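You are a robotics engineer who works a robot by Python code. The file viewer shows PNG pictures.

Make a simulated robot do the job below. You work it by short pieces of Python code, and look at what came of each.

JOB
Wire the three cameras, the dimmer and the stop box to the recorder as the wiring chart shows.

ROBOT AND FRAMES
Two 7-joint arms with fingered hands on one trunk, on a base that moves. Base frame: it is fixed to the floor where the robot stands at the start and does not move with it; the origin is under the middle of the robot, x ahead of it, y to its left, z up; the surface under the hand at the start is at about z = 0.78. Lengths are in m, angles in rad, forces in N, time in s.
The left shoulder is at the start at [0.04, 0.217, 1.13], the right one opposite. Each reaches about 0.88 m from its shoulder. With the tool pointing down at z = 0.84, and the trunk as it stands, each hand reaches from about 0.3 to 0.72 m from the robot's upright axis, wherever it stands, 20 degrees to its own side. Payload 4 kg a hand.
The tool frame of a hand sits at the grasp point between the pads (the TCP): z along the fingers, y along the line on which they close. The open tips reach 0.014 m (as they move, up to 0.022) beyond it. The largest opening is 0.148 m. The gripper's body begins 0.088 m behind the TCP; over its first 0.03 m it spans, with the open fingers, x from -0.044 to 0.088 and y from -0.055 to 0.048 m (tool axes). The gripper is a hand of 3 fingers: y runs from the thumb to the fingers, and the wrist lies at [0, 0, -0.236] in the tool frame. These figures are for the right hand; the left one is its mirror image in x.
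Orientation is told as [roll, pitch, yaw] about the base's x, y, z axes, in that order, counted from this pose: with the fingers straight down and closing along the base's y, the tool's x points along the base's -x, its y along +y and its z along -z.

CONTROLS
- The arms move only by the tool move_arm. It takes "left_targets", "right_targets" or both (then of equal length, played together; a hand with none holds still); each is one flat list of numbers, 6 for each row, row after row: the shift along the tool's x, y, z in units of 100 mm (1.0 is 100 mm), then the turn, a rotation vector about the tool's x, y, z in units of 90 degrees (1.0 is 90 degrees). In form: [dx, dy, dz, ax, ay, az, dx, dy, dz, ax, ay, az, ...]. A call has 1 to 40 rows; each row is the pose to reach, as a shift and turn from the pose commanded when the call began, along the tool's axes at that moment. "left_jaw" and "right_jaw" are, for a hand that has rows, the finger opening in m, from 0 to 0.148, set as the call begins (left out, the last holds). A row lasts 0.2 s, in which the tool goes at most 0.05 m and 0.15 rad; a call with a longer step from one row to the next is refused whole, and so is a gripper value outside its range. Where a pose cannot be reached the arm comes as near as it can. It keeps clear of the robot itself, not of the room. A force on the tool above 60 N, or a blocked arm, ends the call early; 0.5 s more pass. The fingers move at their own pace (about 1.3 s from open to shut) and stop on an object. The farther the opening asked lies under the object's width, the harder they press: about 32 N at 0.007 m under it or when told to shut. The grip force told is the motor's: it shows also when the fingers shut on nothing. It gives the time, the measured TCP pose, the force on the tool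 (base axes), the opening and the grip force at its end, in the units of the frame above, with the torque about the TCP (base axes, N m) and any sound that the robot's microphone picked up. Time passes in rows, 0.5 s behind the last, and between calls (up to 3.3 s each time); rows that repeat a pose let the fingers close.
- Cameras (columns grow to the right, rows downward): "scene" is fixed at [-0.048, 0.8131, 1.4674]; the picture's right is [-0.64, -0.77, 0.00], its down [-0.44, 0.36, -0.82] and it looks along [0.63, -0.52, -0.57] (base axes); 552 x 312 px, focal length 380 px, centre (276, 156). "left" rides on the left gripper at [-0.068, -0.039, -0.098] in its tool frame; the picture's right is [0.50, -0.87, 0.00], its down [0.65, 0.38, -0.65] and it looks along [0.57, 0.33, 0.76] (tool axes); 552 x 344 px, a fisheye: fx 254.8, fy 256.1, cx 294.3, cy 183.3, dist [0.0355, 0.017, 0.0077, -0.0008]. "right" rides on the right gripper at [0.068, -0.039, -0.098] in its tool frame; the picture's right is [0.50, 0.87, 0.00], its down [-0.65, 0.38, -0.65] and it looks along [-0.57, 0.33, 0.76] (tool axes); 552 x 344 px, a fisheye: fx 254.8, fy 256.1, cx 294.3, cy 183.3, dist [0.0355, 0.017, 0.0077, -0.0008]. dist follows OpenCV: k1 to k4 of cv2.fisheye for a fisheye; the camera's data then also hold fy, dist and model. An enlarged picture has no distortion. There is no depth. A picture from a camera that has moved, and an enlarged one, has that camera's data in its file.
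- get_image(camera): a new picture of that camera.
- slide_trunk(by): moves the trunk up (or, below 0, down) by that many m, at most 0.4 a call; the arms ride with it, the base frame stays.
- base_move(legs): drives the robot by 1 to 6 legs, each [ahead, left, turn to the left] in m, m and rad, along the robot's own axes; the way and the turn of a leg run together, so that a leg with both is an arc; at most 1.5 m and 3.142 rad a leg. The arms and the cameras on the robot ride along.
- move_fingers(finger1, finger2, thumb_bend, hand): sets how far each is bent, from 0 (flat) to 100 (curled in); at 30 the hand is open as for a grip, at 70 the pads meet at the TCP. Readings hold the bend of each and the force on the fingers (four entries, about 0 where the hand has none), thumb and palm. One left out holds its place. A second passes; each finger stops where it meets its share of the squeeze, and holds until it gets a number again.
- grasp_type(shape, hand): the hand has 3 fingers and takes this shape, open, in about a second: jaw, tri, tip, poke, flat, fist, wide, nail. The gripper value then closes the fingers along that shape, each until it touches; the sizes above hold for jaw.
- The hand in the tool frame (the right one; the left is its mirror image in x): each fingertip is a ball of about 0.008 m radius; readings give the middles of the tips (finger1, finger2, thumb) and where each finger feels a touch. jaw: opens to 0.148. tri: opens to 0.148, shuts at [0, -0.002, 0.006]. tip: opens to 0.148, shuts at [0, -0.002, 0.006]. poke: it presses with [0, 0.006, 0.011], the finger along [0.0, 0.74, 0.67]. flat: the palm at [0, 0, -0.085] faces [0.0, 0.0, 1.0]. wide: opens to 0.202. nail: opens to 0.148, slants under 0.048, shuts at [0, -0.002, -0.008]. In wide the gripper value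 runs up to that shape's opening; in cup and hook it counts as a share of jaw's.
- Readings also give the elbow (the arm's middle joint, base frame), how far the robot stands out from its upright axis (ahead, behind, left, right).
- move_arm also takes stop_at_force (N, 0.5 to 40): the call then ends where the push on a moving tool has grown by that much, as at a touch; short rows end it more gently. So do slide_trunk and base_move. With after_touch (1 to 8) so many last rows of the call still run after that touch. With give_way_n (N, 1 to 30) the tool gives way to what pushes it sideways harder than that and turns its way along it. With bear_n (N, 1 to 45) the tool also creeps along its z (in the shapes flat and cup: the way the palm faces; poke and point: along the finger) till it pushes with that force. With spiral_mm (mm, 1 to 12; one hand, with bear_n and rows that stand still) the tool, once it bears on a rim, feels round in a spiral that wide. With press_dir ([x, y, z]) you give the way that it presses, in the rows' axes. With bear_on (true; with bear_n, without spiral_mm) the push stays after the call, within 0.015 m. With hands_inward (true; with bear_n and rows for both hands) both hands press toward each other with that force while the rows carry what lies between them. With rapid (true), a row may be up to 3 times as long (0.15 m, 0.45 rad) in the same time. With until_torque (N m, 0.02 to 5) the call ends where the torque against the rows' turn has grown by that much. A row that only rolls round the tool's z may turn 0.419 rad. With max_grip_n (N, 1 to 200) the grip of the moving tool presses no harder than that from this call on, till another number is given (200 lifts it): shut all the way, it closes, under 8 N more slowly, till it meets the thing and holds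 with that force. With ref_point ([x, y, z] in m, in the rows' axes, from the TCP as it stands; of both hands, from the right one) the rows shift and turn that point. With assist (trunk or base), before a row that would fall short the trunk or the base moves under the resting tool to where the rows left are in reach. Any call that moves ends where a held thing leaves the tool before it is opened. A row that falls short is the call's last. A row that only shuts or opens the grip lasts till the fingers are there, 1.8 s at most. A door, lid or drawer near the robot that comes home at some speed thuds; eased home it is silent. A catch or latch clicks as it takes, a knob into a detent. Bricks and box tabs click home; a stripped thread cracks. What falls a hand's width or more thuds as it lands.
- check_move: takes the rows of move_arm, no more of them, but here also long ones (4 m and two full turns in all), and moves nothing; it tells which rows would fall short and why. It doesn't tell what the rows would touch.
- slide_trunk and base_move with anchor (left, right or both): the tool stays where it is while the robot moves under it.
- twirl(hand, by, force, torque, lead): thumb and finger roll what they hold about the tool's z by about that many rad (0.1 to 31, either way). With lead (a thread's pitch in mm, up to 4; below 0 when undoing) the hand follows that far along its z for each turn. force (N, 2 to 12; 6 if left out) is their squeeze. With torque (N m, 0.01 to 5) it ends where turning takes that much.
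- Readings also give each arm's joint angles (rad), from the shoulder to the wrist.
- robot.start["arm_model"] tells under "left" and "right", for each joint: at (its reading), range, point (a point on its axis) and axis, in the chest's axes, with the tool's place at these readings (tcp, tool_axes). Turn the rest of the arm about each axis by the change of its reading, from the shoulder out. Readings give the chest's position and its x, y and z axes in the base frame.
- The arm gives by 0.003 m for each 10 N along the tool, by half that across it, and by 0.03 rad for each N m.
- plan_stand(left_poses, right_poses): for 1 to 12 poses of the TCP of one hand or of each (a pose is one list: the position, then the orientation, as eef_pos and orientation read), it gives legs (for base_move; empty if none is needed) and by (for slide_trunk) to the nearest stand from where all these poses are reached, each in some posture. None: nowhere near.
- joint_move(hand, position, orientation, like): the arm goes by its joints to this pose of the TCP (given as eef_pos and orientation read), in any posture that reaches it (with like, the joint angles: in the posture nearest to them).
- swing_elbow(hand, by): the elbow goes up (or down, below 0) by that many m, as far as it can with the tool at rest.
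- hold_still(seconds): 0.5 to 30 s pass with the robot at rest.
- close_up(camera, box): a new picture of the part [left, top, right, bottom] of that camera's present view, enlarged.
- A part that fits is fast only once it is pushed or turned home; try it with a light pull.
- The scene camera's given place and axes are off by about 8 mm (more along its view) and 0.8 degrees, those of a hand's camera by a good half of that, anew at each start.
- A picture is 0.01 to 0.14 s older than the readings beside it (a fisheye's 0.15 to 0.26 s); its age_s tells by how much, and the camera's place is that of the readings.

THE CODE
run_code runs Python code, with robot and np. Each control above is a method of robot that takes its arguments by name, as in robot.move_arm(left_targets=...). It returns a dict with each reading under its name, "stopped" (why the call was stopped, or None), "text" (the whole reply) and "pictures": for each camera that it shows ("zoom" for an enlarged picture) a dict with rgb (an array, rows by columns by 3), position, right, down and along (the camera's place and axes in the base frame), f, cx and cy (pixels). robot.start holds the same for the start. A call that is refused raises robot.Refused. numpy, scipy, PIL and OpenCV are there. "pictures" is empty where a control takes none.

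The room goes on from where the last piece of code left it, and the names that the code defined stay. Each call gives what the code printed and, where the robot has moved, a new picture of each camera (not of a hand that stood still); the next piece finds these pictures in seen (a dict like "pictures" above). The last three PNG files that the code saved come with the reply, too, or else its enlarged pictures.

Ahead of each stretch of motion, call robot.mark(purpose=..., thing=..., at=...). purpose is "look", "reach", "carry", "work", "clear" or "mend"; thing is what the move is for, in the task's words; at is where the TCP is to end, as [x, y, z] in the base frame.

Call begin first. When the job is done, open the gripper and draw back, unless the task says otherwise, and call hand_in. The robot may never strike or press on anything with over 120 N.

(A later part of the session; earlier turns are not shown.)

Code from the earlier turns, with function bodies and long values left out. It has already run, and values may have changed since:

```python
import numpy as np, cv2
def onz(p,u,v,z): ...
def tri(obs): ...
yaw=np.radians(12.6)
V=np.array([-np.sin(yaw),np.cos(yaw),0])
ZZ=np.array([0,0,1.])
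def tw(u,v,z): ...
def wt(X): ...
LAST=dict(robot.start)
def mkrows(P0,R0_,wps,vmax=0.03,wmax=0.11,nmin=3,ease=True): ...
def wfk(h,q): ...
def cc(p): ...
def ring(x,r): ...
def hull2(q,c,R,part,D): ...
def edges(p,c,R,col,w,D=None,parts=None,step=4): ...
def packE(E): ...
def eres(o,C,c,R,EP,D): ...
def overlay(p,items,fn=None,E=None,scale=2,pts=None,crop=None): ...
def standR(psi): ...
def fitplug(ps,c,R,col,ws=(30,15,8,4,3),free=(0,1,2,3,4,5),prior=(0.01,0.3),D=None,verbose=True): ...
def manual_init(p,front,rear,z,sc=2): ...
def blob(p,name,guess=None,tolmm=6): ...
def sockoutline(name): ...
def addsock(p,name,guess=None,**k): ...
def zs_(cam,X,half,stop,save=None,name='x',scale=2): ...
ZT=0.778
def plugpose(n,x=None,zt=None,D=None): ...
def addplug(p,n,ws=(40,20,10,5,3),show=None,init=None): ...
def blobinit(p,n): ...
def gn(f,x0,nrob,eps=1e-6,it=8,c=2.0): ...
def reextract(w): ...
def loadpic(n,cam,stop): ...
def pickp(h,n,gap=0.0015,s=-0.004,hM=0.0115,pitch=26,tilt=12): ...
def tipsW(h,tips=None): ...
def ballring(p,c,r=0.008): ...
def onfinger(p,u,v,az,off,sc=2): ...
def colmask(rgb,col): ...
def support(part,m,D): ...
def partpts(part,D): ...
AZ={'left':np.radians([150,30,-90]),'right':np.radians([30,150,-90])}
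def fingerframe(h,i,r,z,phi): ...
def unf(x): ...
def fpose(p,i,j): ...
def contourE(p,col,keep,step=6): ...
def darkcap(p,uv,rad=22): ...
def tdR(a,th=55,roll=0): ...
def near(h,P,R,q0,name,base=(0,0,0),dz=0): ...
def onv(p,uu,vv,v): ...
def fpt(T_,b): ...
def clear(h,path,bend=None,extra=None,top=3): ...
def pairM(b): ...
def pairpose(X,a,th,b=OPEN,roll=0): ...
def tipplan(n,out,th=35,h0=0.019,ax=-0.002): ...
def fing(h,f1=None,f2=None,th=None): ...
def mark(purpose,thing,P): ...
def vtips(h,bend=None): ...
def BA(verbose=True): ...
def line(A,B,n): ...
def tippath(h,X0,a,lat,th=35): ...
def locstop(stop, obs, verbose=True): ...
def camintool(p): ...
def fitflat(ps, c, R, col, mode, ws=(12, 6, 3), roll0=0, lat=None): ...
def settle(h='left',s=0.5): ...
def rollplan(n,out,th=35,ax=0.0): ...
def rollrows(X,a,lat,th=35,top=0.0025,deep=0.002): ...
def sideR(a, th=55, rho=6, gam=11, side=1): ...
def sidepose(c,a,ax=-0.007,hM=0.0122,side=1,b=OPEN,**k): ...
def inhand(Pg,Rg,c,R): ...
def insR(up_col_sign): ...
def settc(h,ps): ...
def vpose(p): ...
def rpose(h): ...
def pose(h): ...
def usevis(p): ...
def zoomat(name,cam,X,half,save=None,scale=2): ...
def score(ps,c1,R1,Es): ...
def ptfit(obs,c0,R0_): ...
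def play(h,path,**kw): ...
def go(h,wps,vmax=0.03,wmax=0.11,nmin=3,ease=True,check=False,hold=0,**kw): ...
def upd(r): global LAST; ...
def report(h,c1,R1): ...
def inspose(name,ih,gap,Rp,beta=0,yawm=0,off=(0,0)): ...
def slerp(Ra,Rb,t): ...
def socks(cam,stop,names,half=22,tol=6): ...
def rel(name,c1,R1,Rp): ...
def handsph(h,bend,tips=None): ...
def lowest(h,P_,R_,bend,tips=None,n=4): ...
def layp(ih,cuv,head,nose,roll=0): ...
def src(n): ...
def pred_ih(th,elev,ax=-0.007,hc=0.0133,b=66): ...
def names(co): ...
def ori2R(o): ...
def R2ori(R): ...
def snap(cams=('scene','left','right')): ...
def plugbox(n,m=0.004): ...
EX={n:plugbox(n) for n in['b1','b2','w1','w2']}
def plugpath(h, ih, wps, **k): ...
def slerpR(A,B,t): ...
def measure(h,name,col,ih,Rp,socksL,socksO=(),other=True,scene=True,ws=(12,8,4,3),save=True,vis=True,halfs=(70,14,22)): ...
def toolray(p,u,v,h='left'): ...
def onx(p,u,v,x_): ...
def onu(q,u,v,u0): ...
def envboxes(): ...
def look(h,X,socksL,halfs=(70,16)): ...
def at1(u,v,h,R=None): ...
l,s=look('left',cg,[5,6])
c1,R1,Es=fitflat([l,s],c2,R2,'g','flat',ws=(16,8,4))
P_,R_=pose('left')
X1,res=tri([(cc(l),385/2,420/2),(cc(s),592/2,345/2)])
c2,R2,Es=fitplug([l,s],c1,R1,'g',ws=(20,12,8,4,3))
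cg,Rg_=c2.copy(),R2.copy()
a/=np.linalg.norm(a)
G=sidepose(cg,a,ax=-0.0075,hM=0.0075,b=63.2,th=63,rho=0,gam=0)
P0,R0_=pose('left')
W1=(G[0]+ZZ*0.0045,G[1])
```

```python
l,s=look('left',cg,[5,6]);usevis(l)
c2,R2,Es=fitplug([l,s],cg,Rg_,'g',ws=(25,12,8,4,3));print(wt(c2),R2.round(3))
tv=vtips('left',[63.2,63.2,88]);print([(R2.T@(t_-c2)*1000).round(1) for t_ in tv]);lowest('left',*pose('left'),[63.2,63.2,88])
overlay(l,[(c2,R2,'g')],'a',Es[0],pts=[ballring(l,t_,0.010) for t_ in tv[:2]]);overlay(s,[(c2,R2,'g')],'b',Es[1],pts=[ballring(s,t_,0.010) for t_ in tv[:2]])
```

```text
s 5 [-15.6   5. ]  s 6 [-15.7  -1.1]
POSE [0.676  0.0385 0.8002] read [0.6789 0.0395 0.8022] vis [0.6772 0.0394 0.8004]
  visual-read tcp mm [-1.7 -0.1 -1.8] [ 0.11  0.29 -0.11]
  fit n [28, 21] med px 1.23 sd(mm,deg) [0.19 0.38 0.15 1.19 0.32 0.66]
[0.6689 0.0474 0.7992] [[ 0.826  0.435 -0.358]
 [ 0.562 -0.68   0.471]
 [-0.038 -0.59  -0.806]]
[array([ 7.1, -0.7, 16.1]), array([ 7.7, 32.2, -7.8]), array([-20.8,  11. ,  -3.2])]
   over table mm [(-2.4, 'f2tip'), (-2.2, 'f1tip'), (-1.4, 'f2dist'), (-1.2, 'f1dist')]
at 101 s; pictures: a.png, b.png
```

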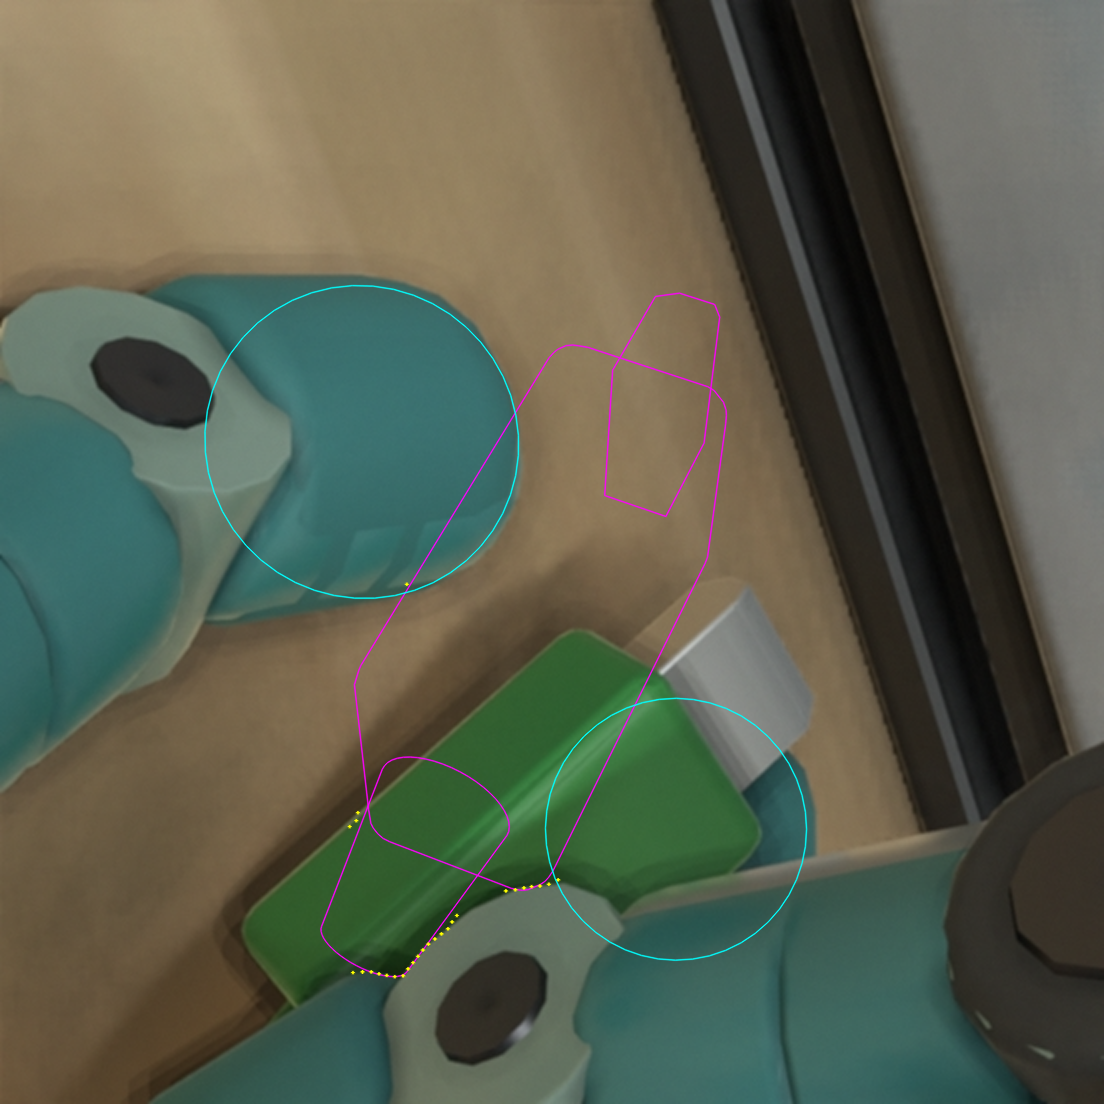

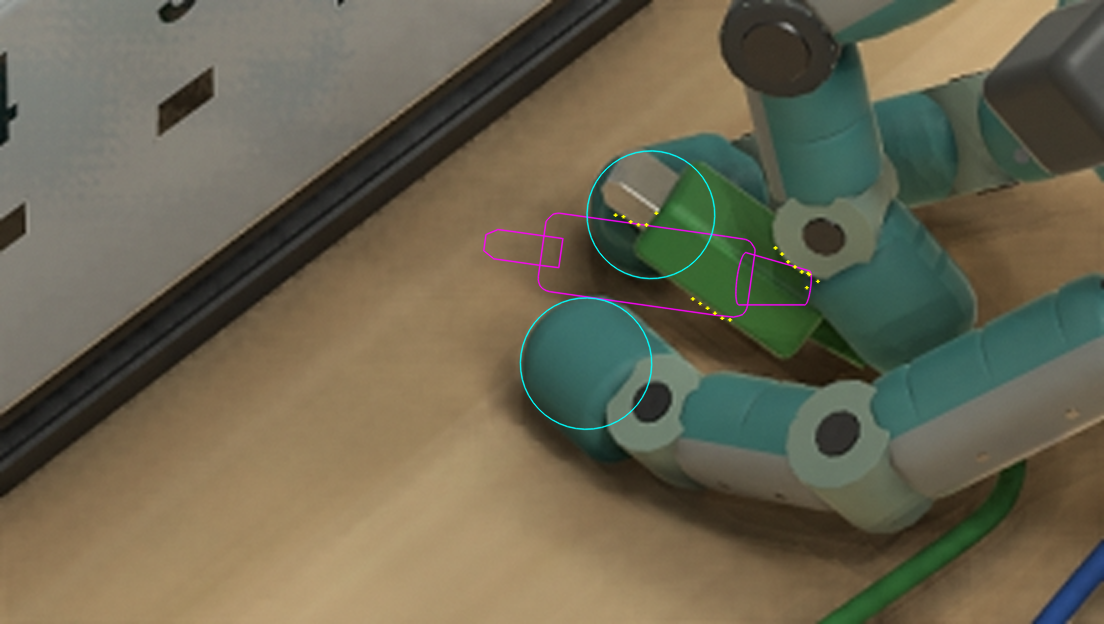

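```python
FB=np.array([30,57,68.5,70,76,79,82,85,88.,100])
FP=np.array([[73,-47],[53,-40],[42.8,-36],[41.5,-35.5],[37.7,-36.5],[35.9,-37.2],[34,-38],[32.3,-38.7],[30.5,-39.4],[24,-42]])*1e-3
FDp=np.array([[82,-12],[41,-11.4],[27.5,-6],[25.8,-5.3],[17.8,-8.4],[14.1,-10.5],[10.5,-12.8],[6.9,-15],[2,-16],[-9,-24]])*1e-3
FT=np.array([[85,8],[34.6,7.7],[14,8.5],[11.4,8.2],[-1,-1],[-5.5,-4],[-10,-7.5],[-14,-11],[-17.7,-15],[-29,-34]])*1e-3
def rball(b): return np.interp(b,[30,57,62,63.4,63.8,66,70,88,100],[82,31.5,22.9,20.8,20.2,15.7,8,-19.3,-29.3])*1e-3
def zball(b): return np.interp(b,[30,70,88,100],[6,6,-18,-38])*1e-3
_hsv=handsph
def handsph(h,bend,tips=None):
    S=[(n,c_,(0.0075 if n.endswith('tip') else 0.0091 if n.endswith('dist') else r)) for n,c_,r in _hsv(h,bend,tips)]
    for i,n in enumerate(['f1','f2','th']):
        e=np.array([np.cos(AZ[h][i]),np.sin(AZ[h][i]),0]);S.append((n+'ball',e*rball(bend[i])+ZZ*zball(bend[i]),0.008))
    return S
def ballM(b): return np.array([0,rball(b)/2,0.006])
def pinchpose(c,a,th,ax,hB,b,gam=0,bc=66.5):
    # pose whose pair of pads (at opening b) stands hB over the table and meets the plug at ax when closed to bc
    R=sideR(a,th=th,rho=0,gam=gam);P=np.array([c[0],c[1],0])+a*ax-R@ballM(bc);P[2]=ZT+hB-(R@ballM(b))[2];return P,R
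print(AZ)
cguess=onz(cc(s),745/2,275/2,ZT+0.012);print(wt(cguess))
a=tw(1,0,0)*np.cos(np.radians(15))+V*np.sin(np.radians(15))
for th in[30,35,45,52]:
    G=pinchpose(tw(0.664,0.03,0),a,th,-0.006,0.0085,62.5);print(th);lowest('left',*G,[62.5,62.5,100],n=10);near('left',*G,LAST['left_joint angles'],'g')
```

```text
{'left': array([ 2.618 ,  0.5236, -1.5708]), 'right': array([ 0.5236,  2.618 , -1.5708])}
[0.6619 0.0306 0.7905]
30
   over table mm [(-1.5, 'f1tip'), (-1.5, 'f2tip'), (0.5, 'f1ball'), (0.5, 'f2ball'), (3.0, 'f1dist'), (3.0, 'f2dist'), (8.7, 'f1dip'), (8.7, 'f2dip'), (20.2, 'f1mid'), (20.2, 'f2mid')]
g left [ 0.98  0.36 -0.99  1.49  1.17 -2.1  -1.14] elb [0.41 0.23 0.95] m 0.76
35
   over table mm [(-1.5, 'f1tip'), (-1.5, 'f2tip'), (0.5, 'f1ball'), (0.5, 'f2ball'), (2.5, 'f1dist'), (2.5, 'f2dist'), (7.6, 'f1dip'), (7.6, 'f2dip'), (18.1, 'f1mid'), (18.1, 'f2mid')]
g left [ 0.96  0.37 -1.02  1.54  1.08 -2.09 -1.1 ] elb [0.4  0.24 0.94] m 0.77
45
   over table mm [(-1.4, 'f1tip'), (-1.4, 'f2tip'), (0.5, 'f1ball'), (0.5, 'f2ball'), (1.3, 'f1dist'), (1.3, 'f2dist'), (5.1, 'f1dip'), (5.1, 'f2dip'), (13.5, 'f1mid'), (13.5, 'f2mid')]
g left [ 0.92  0.38 -1.1   1.62  0.89 -2.07 -1.03] elb [0.39 0.24 0.93] m 0.78
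52
   over table mm [(-1.3, 'f1tip'), (-1.3, 'f2tip'), (0.4, 'f1dist'), (0.4, 'f2dist'), (0.5, 'f1ball'), (0.5, 'f2ball'), (3.2, 'f1dip'), (3.2, 'f2dip'), (10.1, 'f1mid'), (10.1, 'f2mid')]
g left [ 0.9   0.38 -1.17  1.65  0.74 -2.06 -0.97] elb [0.39 0.24 0.92] m 0.78
at 101 s; pictures: none, as the robot has not moved
```

```python
Hh=pinchpose(tw(0.664,0.031,0),a,35,-0.006,0.029,62.2)
P0,R0_=pose('left')
path=mkrows(P0,R0_,[(P0+ZZ*0.009,slerpR(R0_,Hh[1],0.15)),Hh],wmax=0.1);clear('left',path,[63,63,100],EX,4)
mark('mend','green lead plug for port 6',Hh[0])
play('left',path);fing('left',62.2,62.2)
l,s=look('left',tw(0.665,0.03,ZT+0.006),[5,6,7],halfs=(70,18));overlay(l,[],'a');overlay(s,[],'b');
```

```text
clearance mm: [('table', np.float64(5.6), 'f2tip', 0), ('b1', np.float64(20.7), 'body', 0), ('b2', np.float64(25.7), 'body', 0), ('rec', np.float64(28.8), 'f2tip', 0)]
t 102.3 stopped None | uvz [0.6614 0.029  0.821 ] F(uvz) [0.6 0.2 0. ] T [-0.01 -0.01  0.01] w 0.0359 gf 0.0
   q [0.976, 0.368, -0.977, 1.595, 1.154, -2.201, -1.059] elb [0.404 0.238 0.944] bend [63.0, 63.0, 100.0] ff [0.0, 0.0, 0.0, 0.0, 0.1, 0.0] tips [[-0.0176, 0.0096, 0.006], [0.0185, 0.0116, 0.0063], [-0.0003, 0.0288, -0.0375]]
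   > left joints allow a turn about the tool's z of: [2.094, -3.84]
   err mm(uvz) [-0.9 -1.2  0.3] deg [-0.28  0.22 -0.32] rows 6
t 103.2 stopped None | uvz [0.6614 0.029  0.8209] F(uvz) [-0.4  1.3  0.3] T [-0.04  0.01  0.02] w 0.0361 gf 0.1
   q [0.976, 0.368, -0.977, 1.593, 1.154, -2.201, -1.059] elb [0.404 0.238 0.944] bend [62.0, 62.0, 100.0] ff [0.0, 0.0, 0.0, 0.0, 0.1, 0.0] tips [[-0.0195, 0.0109, 0.0057], [0.0206, 0.0118, 0.0064], [-0.0003, 0.0288, -0.0375]]
  s 5 [ -2.7 -14. ]  s 6 [-2.9 -5.9]  s 7 [-2.7 -1.2]
POSE [0.6607 0.0302 0.8189] read [0.6614 0.0291 0.8209] vis [0.6619 0.0292 0.8197]
at 103 s; pictures: scene, left, a.png, b.png
```

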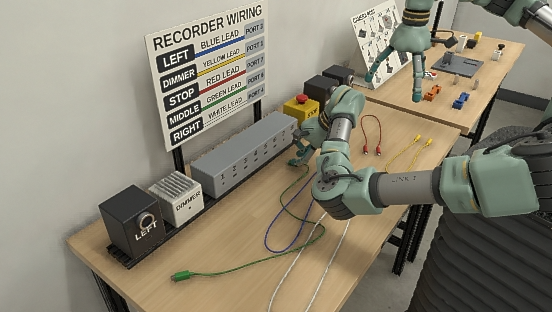

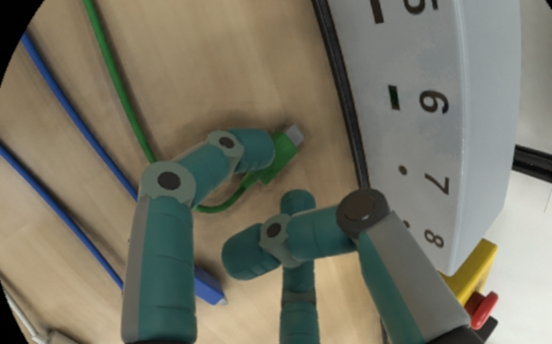

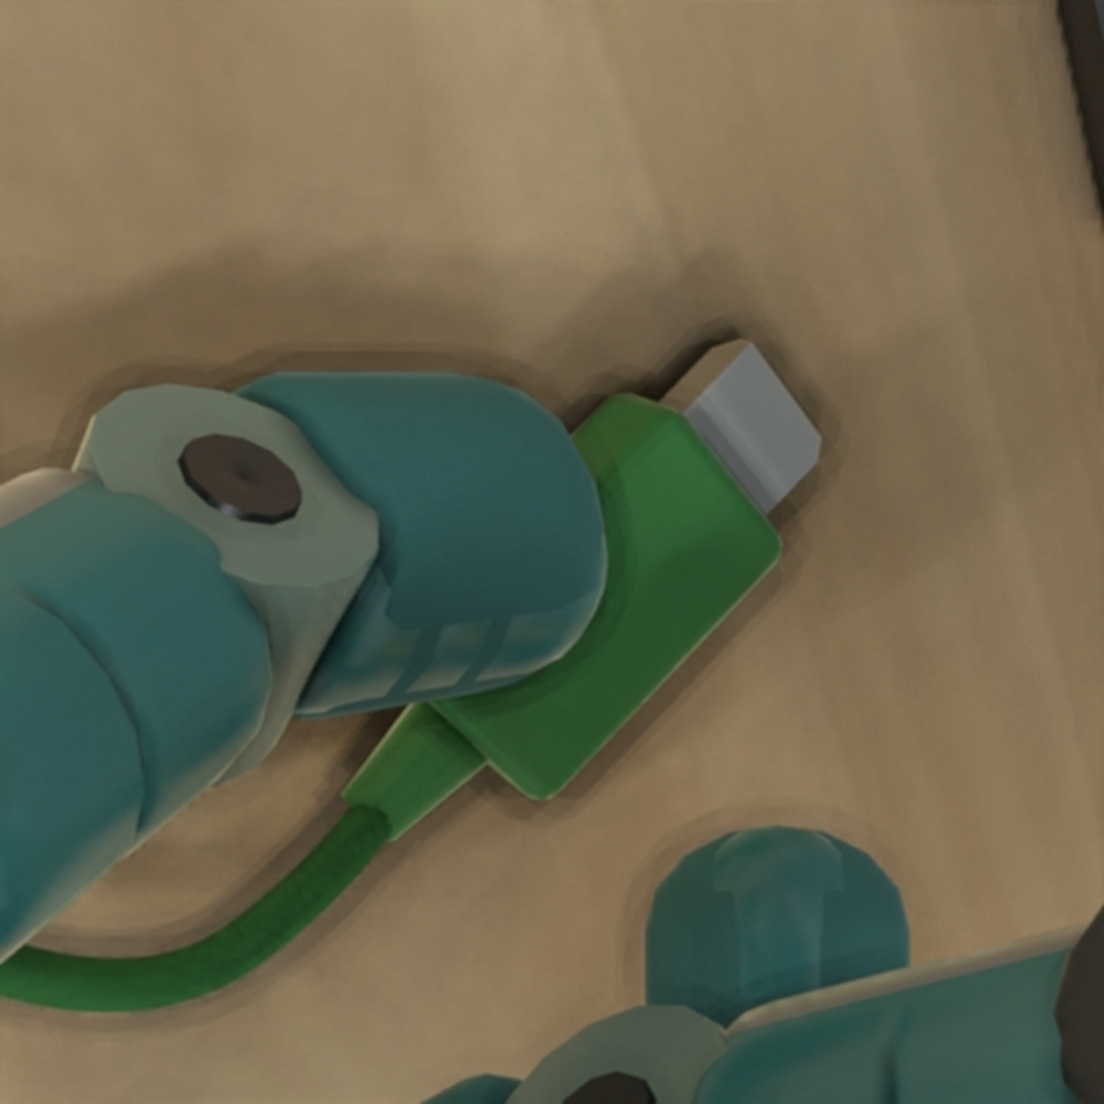

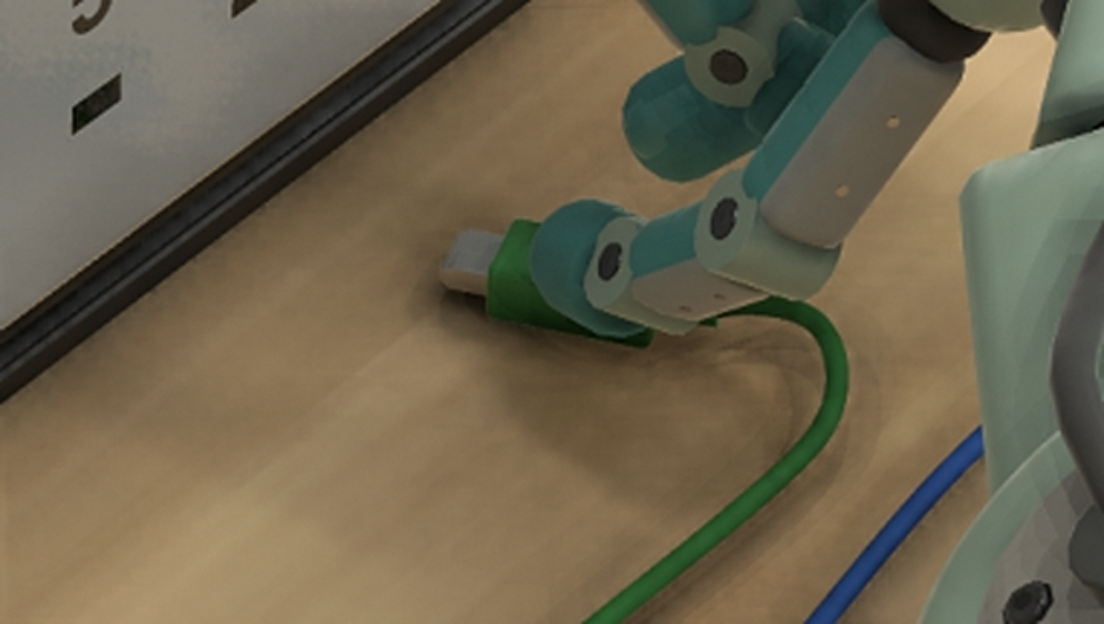

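```python
usevis(l)
c0=onz(cc(l),600/2,590/2,ZT+0.006)
c1,R1,Es=fitflat([l,s],c0,standR(yaw+np.radians(20)),'g','flat',ws=(25,12,6,3));overlay(l,[(c1,R1,'g')],'a',Es[0]);overlay(s,[(c1,R1,'g')],'b',Es[1])
cg,Rg_=c1.copy(),R1.copy();a=Rg_[:,0].copy();a[2]=0;a/=np.linalg.norm(a)
G=pinchpose(cg,a,35,-0.005,0.0075,62.2);print(wt(G[0]-pose('left')[0])*1000)
```

```text
visual-read tcp mm [ 0.4  0.1 -1.2] [ 0.23  0.05 -0.04]
  flat fit uvz [0.6641 0.0312 0.7847] yaw 19.7 roll 0.4 dz 0.2 n [123, 84] med 0.52
[ -0.0233   1.1945 -22.3307]
at 103 s; pictures: a.png, b.png
```

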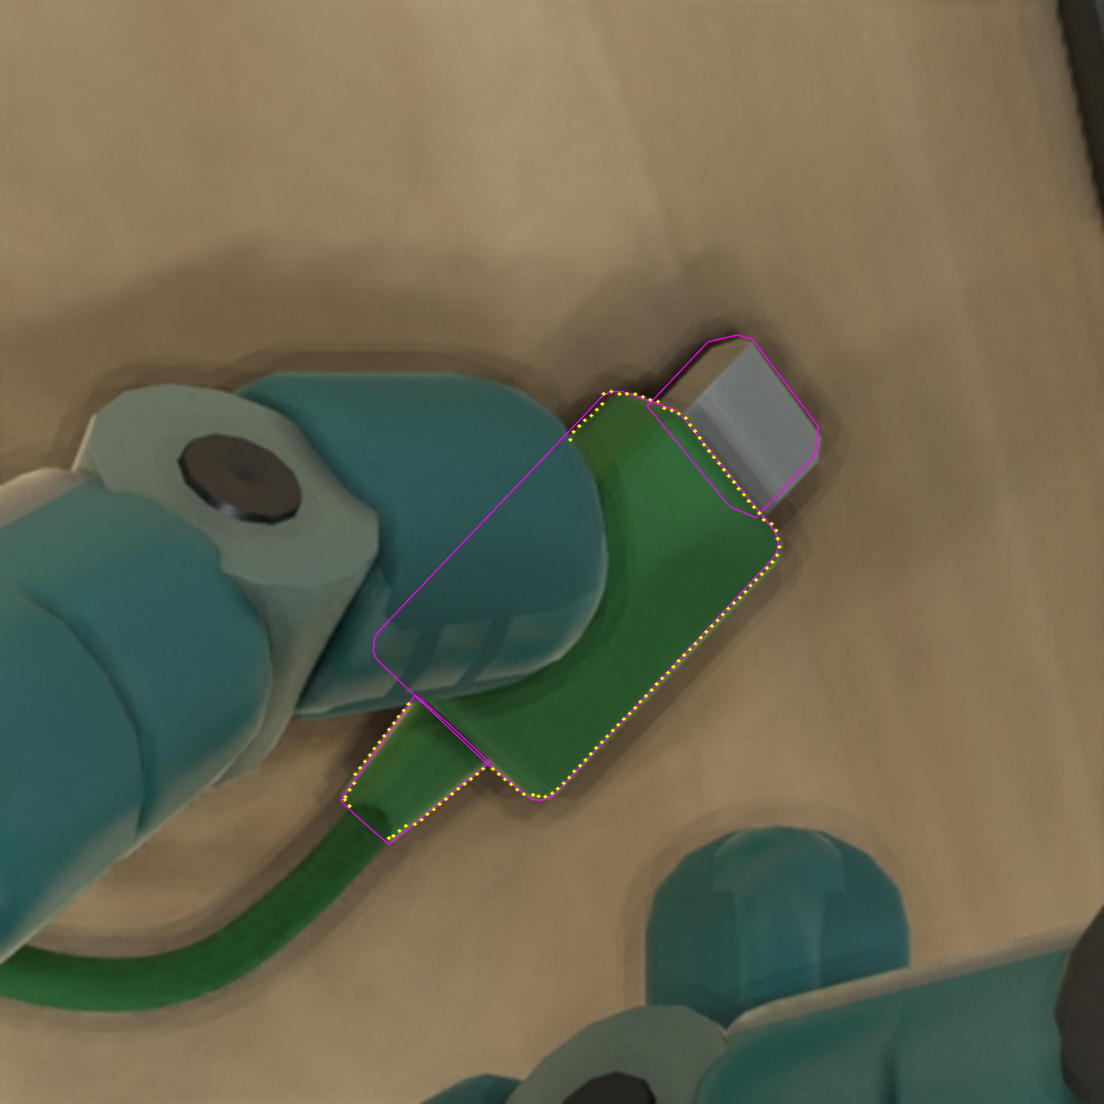

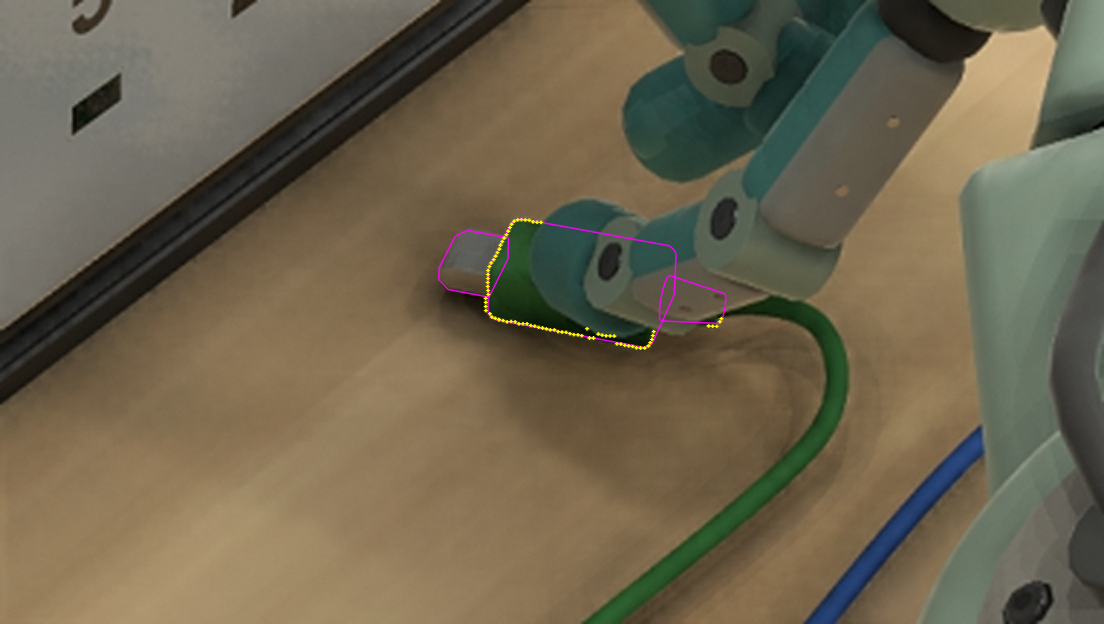

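```python
mark('reach','green lead plug for port 6',G[0])
P0,R0_=pose('left');W0=(G[0]+ZZ*0.016,G[1]);W1=(G[0]+ZZ*0.006,G[1])
r=play('left',[W0]+line(W0,W1,2)+line(W1,G,7),stop_at_force=3);print(LAST['left_touch'])
l,s=look('left',cg,[5,6,7]);usevis(l);lowest('left',*pose('left'),[62.2,62.2,100],n=6)
overlay(l,[(cg,Rg_,'g')],'a');
```

```text
t 105.6 stopped stopped in row 10 (left hand): the force on the tool changed by as much as was asked; the commanded pose now lies on the row's line, as far along as the tool got | uvz [0.6609 0.0294 0.8009] F(uvz) [ 1.2 -0.8  4. ] T [-0.04 -0.01  0.02] w 0.0365 gf 1.7
   q [0.953, 0.34, -0.993, 1.545, 1.105, -2.201, -0.991] elb [0.402 0.229 0.94 ] bend [62.0, 62.0, 100.0] ff [2.0, 1.9, 0.1, 0.0, 0.1, 0.0] tips [[-0.0195, 0.0115, 0.0066], [0.0186, 0.012, 0.0075], [0.0005, 0.0291, -0.038]]
   > left joints allow a turn about the tool's z of: [2.094, -3.665]
   > stopped in row 10 (left hand): the force on the tool changed by as much as was asked; the commanded pose now lies on the row's line, as far along as the tool got
   err mm(uvz) [-0.5 -0.9  2.3] deg [0.46 0.08 0.1 ] rows 10
[[-0.0166, 0.0142, 0.016], [0.0164, 0.0161, 0.0154], None]
  s 5 [ 30.4 -11.4]  s 6 [22.8  0.5]  s 7 [17.   6.6]
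POSE [0.6614 0.0294 0.7997] read [0.6609 0.0293 0.8009] vis [0.6608 0.0298 0.8002]
  visual-read tcp mm [-0.1  0.5 -0.7] [-0.07 -0.07 -0.14]
   over table mm [(0.4, 'f2tip'), (0.5, 'f1tip'), (2.4, 'f1ball'), (2.4, 'f2ball'), (4.4, 'f1dist'), (4.4, 'f2dist')]
at 106 s; pictures: scene, left, a.png
```

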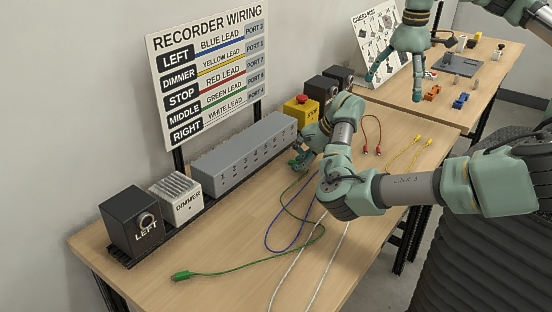

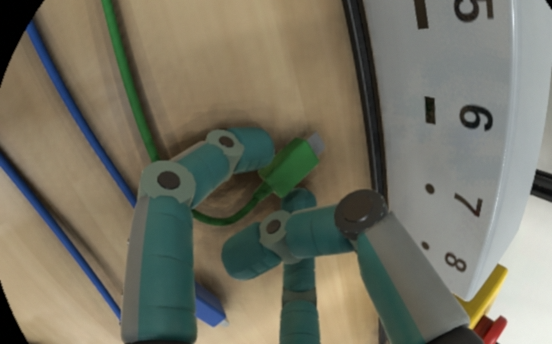

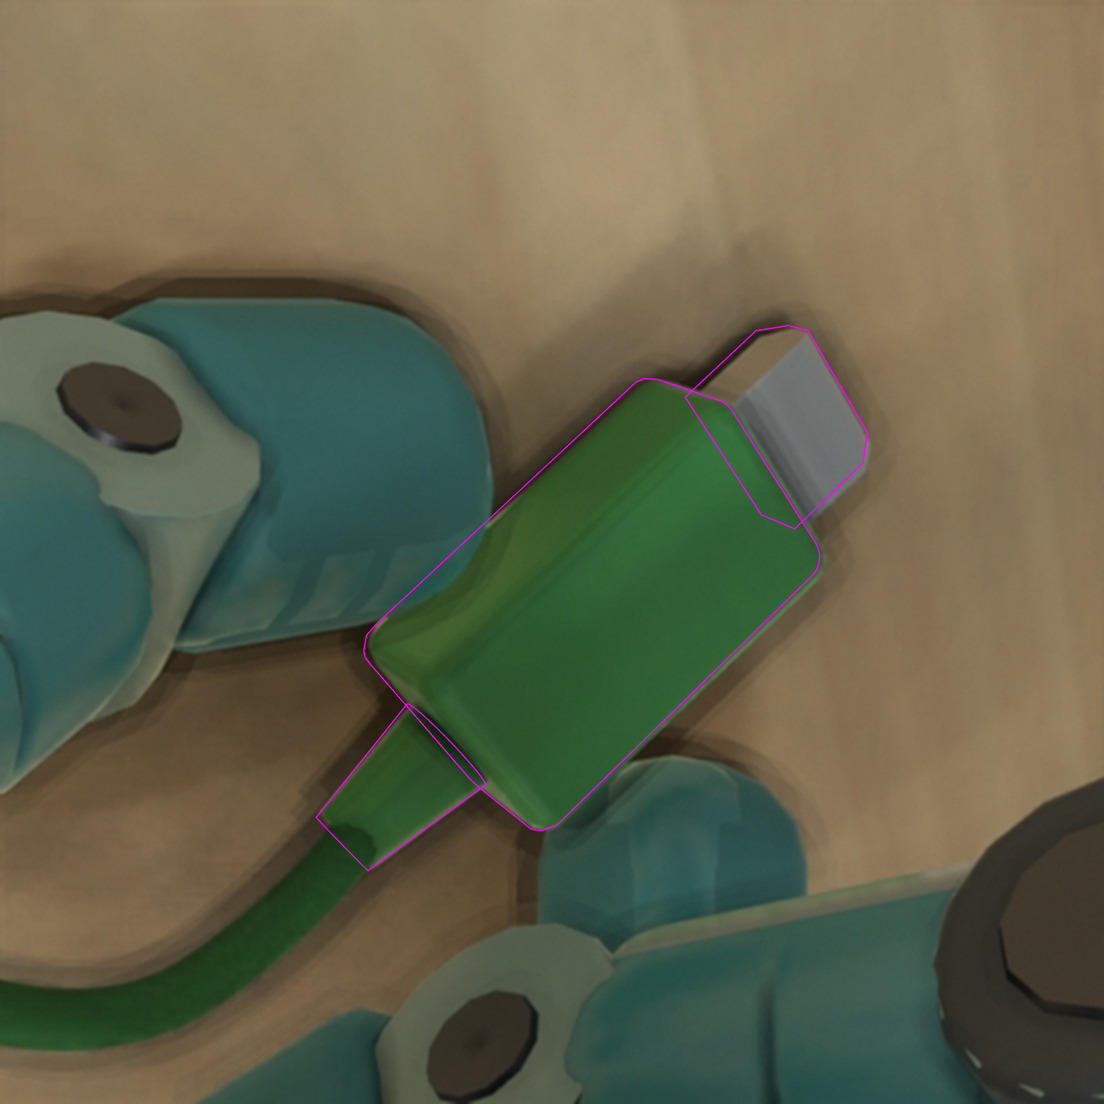

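```python
fing('left',67,67);print(LAST['left_touch'],wt(np.array(LAST['left_mean force'])))
l,s=look('left',cg,[5,6,7]);usevis(l)
c2,R2,Es=fitplug([l,s],cg,Rg_,'g',ws=(25,12,8,4,3));overlay(l,[(c2,R2,'g')],'a',Es[0]);overlay(s,[(c2,R2,'g')],'b',Es[1])
print(wt(c2),np.degrees(np.arctan2(R2[1,0],R2[0,0])-yaw),R2.round(3));ih=report('left',c2,R2)
print('balls in plug',[(R2.T@(t_-c2)*1000).round(1) for t_ in tipsW('left')])
```

```text
t 106.7 stopped None | uvz [0.6606 0.0311 0.8003] F(uvz) [-0.1  0.2  0.7] T [-0.03  0.01 -0.01] w 0.0384 gf 3.0
   q [0.953, 0.342, -0.993, 1.545, 1.105, -2.199, -0.991] elb [0.402 0.229 0.94 ] bend [65.0, 65.0, 100.0] ff [3.4, 3.4, 0.0, 0.0, 0.1, 0.0] tips [[-0.0148, 0.007, 0.0078], [0.0145, 0.0078, 0.0078], [0.0003, 0.0281, -0.0381]]
[[-0.0085, 0.0077, 0.0082], [0.0094, 0.0061, 0.0081], None] [ 0.0755 -0.0284  1.13  ]
  s 5 [ 26.5 -23.8]  s 6 [20.7 -4.9]  s 7 [16.6  5.9]
POSE [0.6608 0.0297 0.8002] read [0.6606 0.031  0.8003] vis [0.6606 0.0304 0.7999]
  visual-read tcp mm [-0.  -0.6 -0.4] [-0.12 -0.07 -0.12]
  fit n [140, 46] med px 0.77 sd(mm,deg) [0.08 0.11 0.11 0.89 0.75 0.61]
[0.6683 0.0338 0.7849] 16.725920913759666 [[ 0.858  0.482 -0.177]
 [ 0.5   -0.863  0.07 ]
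 [-0.12  -0.148 -0.982]]
in hand mm [-0.6  1.7 17.1] axis [ 0.052 -0.742  0.668] thick [-0.155  0.655  0.74 ]
touch in plug [array([-10.8,  -7.7,  -1.5]), array([-8.7,  9.8, -5.3]), None]
balls in plug [array([-10.8, -14. ,  -1.2]), array([-9.9, 15. , -5.2]), array([-56.4,   0.1, -23.7])]
at 107 s; pictures: scene, a.png, b.png
```

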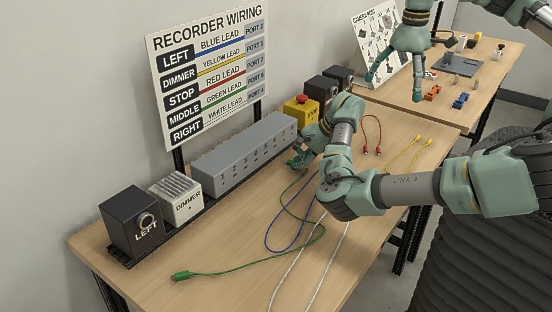

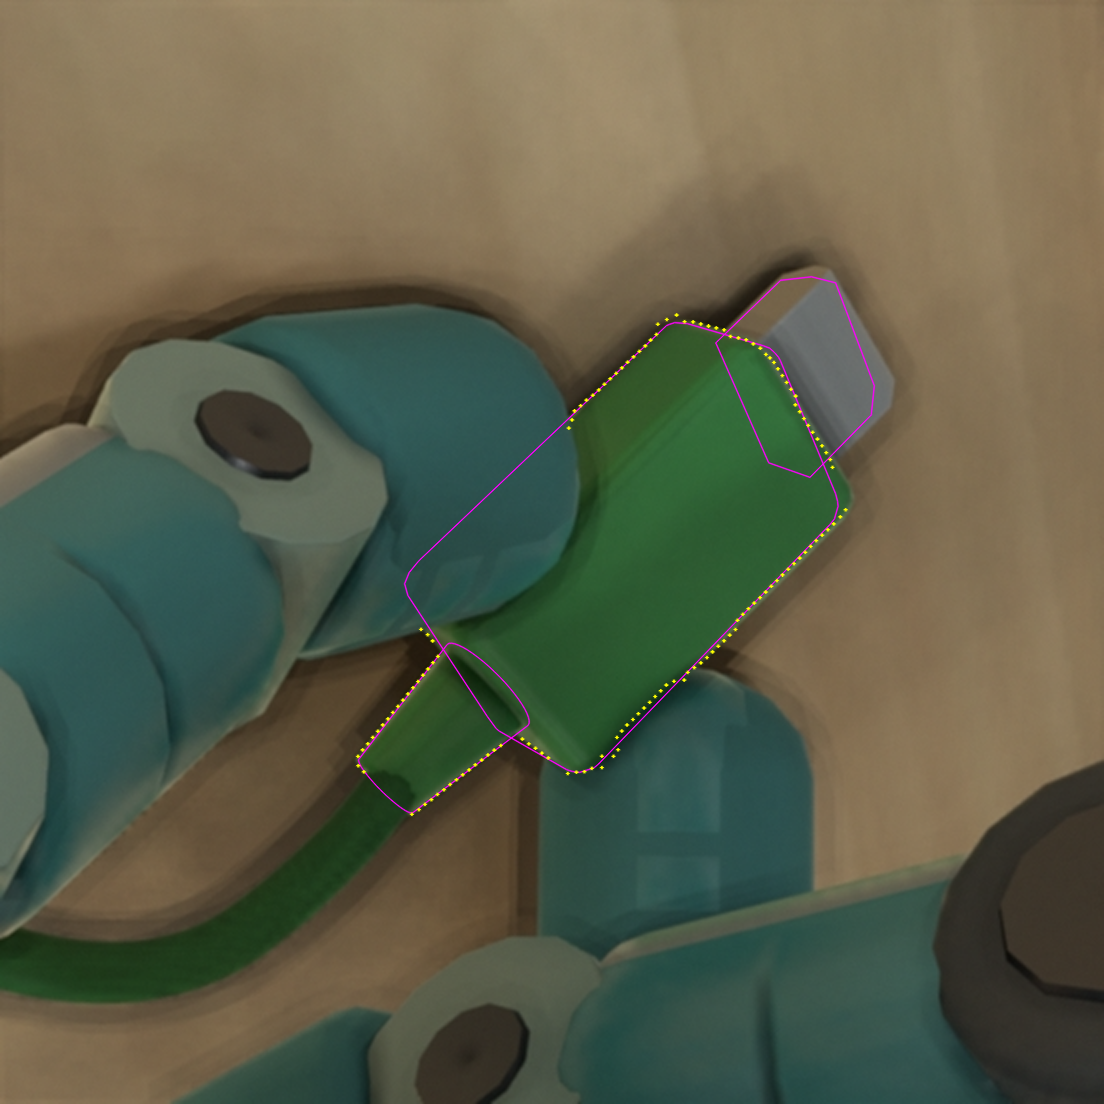

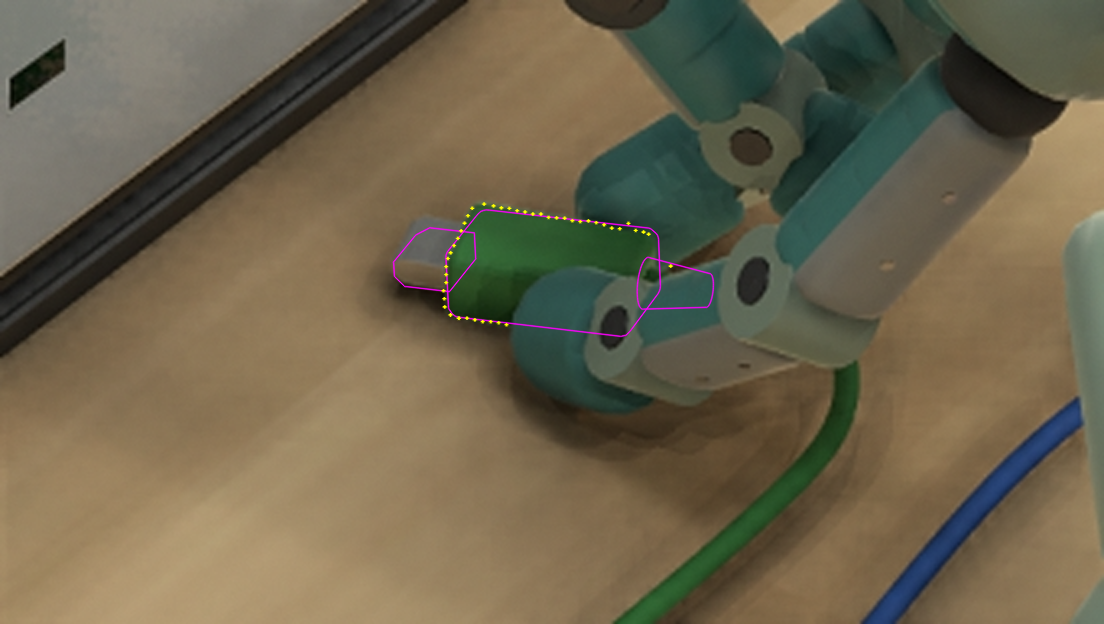

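```python
fing('left',70.5,70.5);print(LAST['left_touch'],wt(np.array(LAST['left_mean force'])))
l,s=look('left',cg,[5,6,7]);usevis(l)
c2,R2,Es=fitplug([l,s],c2+a*0.003+ZZ*0.002,Rg_,'g',ws=(25,12,8,4,3));overlay(l,[(c2,R2,'g')],'a',Es[0]);overlay(s,[(c2,R2,'g')],'b',Es[1])
print(wt(c2),np.degrees(np.arctan2(R2[1,0],R2[0,0])-yaw),R2.round(3));ih=report('left',c2,R2)
print('balls in plug',[(R2.T@(t_-c2)*1000).round(1) for t_ in tipsW('left')])
```

```text
t 107.6 stopped None | uvz [0.6606 0.031  0.8001] F(uvz) [-0.5 -0.4  0.2] T [ 0.02 -0.05  0.02] w 0.0394 gf 6.7
   q [0.953, 0.342, -0.993, 1.545, 1.105, -2.199, -0.991] elb [0.402 0.229 0.94 ] bend [65.0, 65.0, 100.0] ff [6.6, 6.6, 0.0, 0.0, 0.1, 0.0] tips [[-0.014, 0.0048, 0.0093], [0.0141, 0.0048, 0.0099], [0.0, 0.0296, -0.0383]]
[[-0.0082, 0.0047, 0.0082], [0.0089, 0.0048, 0.0088], None] [ 0.203  -0.1825  0.    ]
  s 5 [ 20.8 -18.5]  s 6 [16.2 -1.2]  s 7 [12.6  8. ]
POSE [0.6606 0.0304 0.7999] read [0.6606 0.031  0.8001] vis [0.6609 0.0304 0.7996]
  visual-read tcp mm [ 0.2 -0.6 -0.5] [-0.04 -0.06 -0.17]
  fit n [144, 44] med px 0.43 sd(mm,deg) [0.05 0.09 0.1  0.63 0.33 0.28]
[0.6706 0.0341 0.7842] 20.01756518988406 [[ 0.833  0.549 -0.062]
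 [ 0.552 -0.832  0.059]
 [-0.019 -0.083 -0.996]]
in hand mm [-0.2  0.4 18.6] axis [-0.005 -0.807  0.591] thick [-0.082  0.589  0.804]
touch in plug [array([-9.6, -8.5, -5.1]), array([-9.4,  8.6, -6. ]), None]
balls in plug [array([ -9. , -14.2,  -3.7]), array([-8.8, 13.8, -5.5]), array([-57.2,  -2.4, -28.5])]
at 108 s; pictures: scene, a.png, b.png
```

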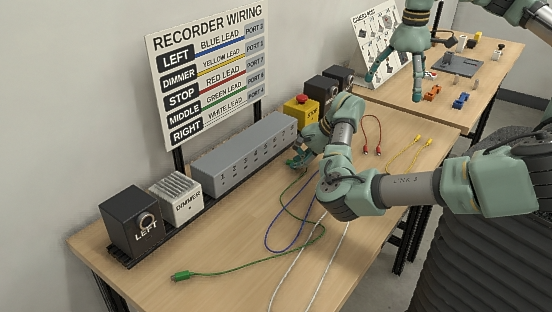

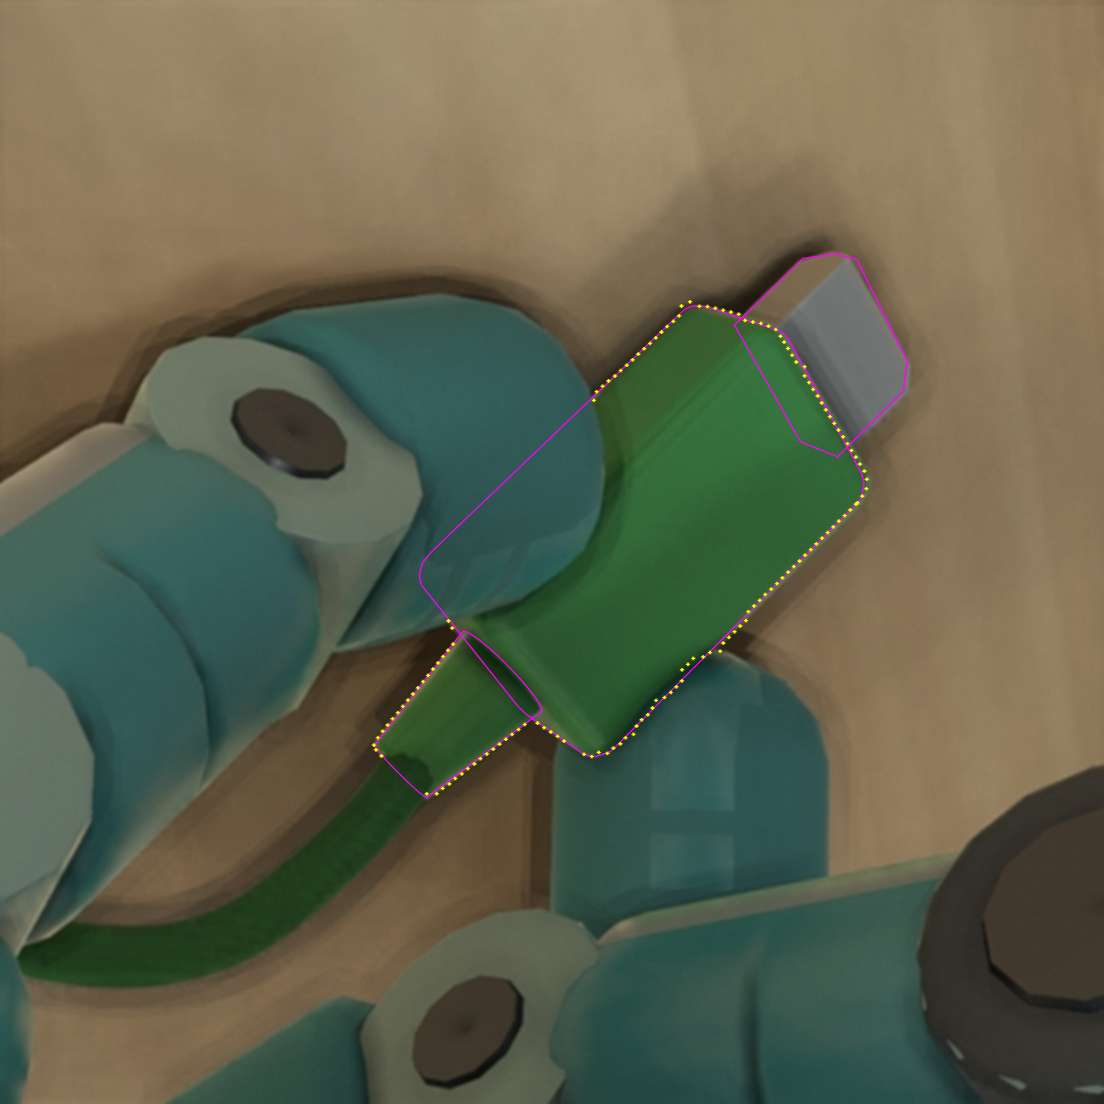

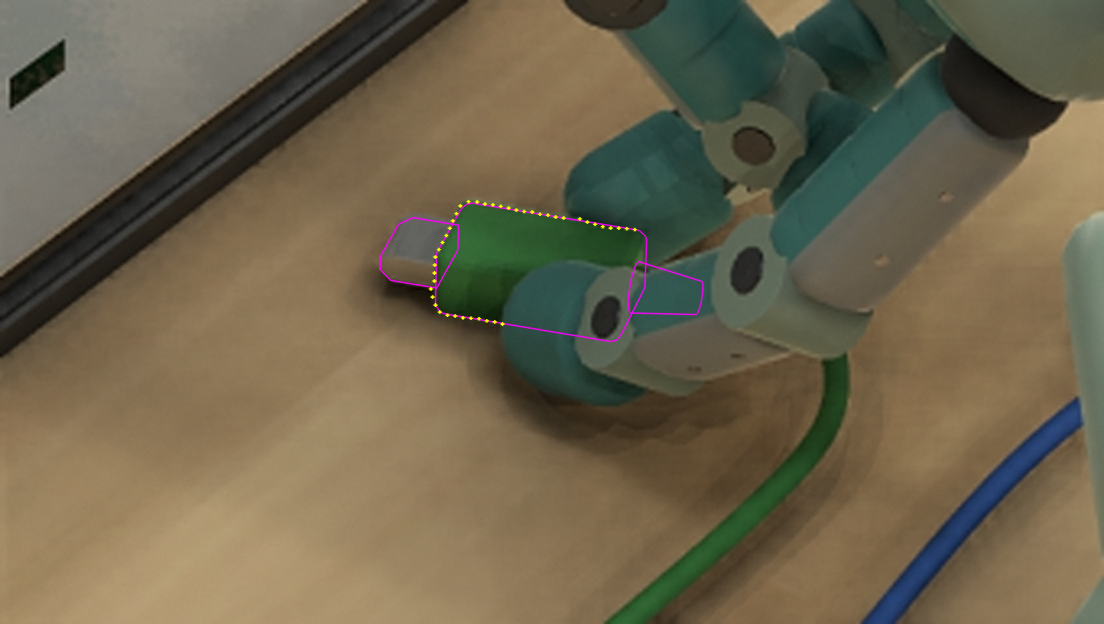

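```python
fing('left',74,74);print(LAST['left_touch'],wt(np.array(LAST['left_mean force'])))
l,s=look('left',cg,[5,6,7]);usevis(l)
c2,R2,Es=fitplug([l,s],c2+a*0.002,R2,'g',ws=(25,12,8,4,3));overlay(l,[(c2,R2,'g')],'a',Es[0]);overlay(s,[(c2,R2,'g')],'b',Es[1])
print(wt(c2),np.degrees(np.arctan2(R2[1,0],R2[0,0])-yaw),R2.round(3));ih=report('left',c2,R2)
print('balls in plug',[(R2.T@(t_-c2)*1000).round(1) for t_ in tipsW('left')])
```

```text
t 108.5 stopped None | uvz [0.6607 0.031  0.8001] F(uvz) [-0.   0.7 -0.1] T [ 0.    0.02 -0.02] w 0.0386 gf 8.7
   q [0.953, 0.342, -0.993, 1.545, 1.105, -2.199, -0.991] elb [0.402 0.229 0.94 ] bend [66.0, 66.0, 100.0] ff [8.0, 8.2, 0.0, 0.0, 0.0, 0.0] tips [[-0.0141, 0.0038, 0.008], [0.0143, 0.0027, 0.0078], [0.0003, 0.0283, -0.0378]]
[[-0.009, 0.003, 0.0087], [0.0081, 0.003, 0.0063], None] [-0.1817 -0.2854 -0.03  ]
  s 5 [ 17.3 -15.4]  s 6 [13.4 -0.8]  s 7 [10.3  7.1]
POSE [0.6609 0.0304 0.7996] read [0.6607 0.031  0.8001] vis [0.6609 0.0305 0.7997]
  visual-read tcp mm [ 0.2 -0.5 -0.4] [-0.02 -0.06 -0.17]
  fit n [149, 48] med px 0.46 sd(mm,deg) [0.05 0.1  0.13 0.72 0.39 0.3 ]
[0.6711 0.0349 0.7871] 20.296456930995475 [[ 0.831  0.555 -0.036]
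 [ 0.556 -0.827  0.078]
 [ 0.013 -0.085 -0.996]]
in hand mm [-0.7 -1.8 16.7] axis [-0.01  -0.825  0.565] thick [-0.084  0.564  0.822]
touch in plug [array([-8.4, -8.6, -3.2]), array([-9.9,  8.2, -6.6]), None]
balls in plug [array([ -9.4, -13.7,  -2.8]), array([-8.9, 14.5, -6. ]), array([-55.6,  -1.9, -27.9])]
at 109 s; pictures: scene, a.png, b.png
```

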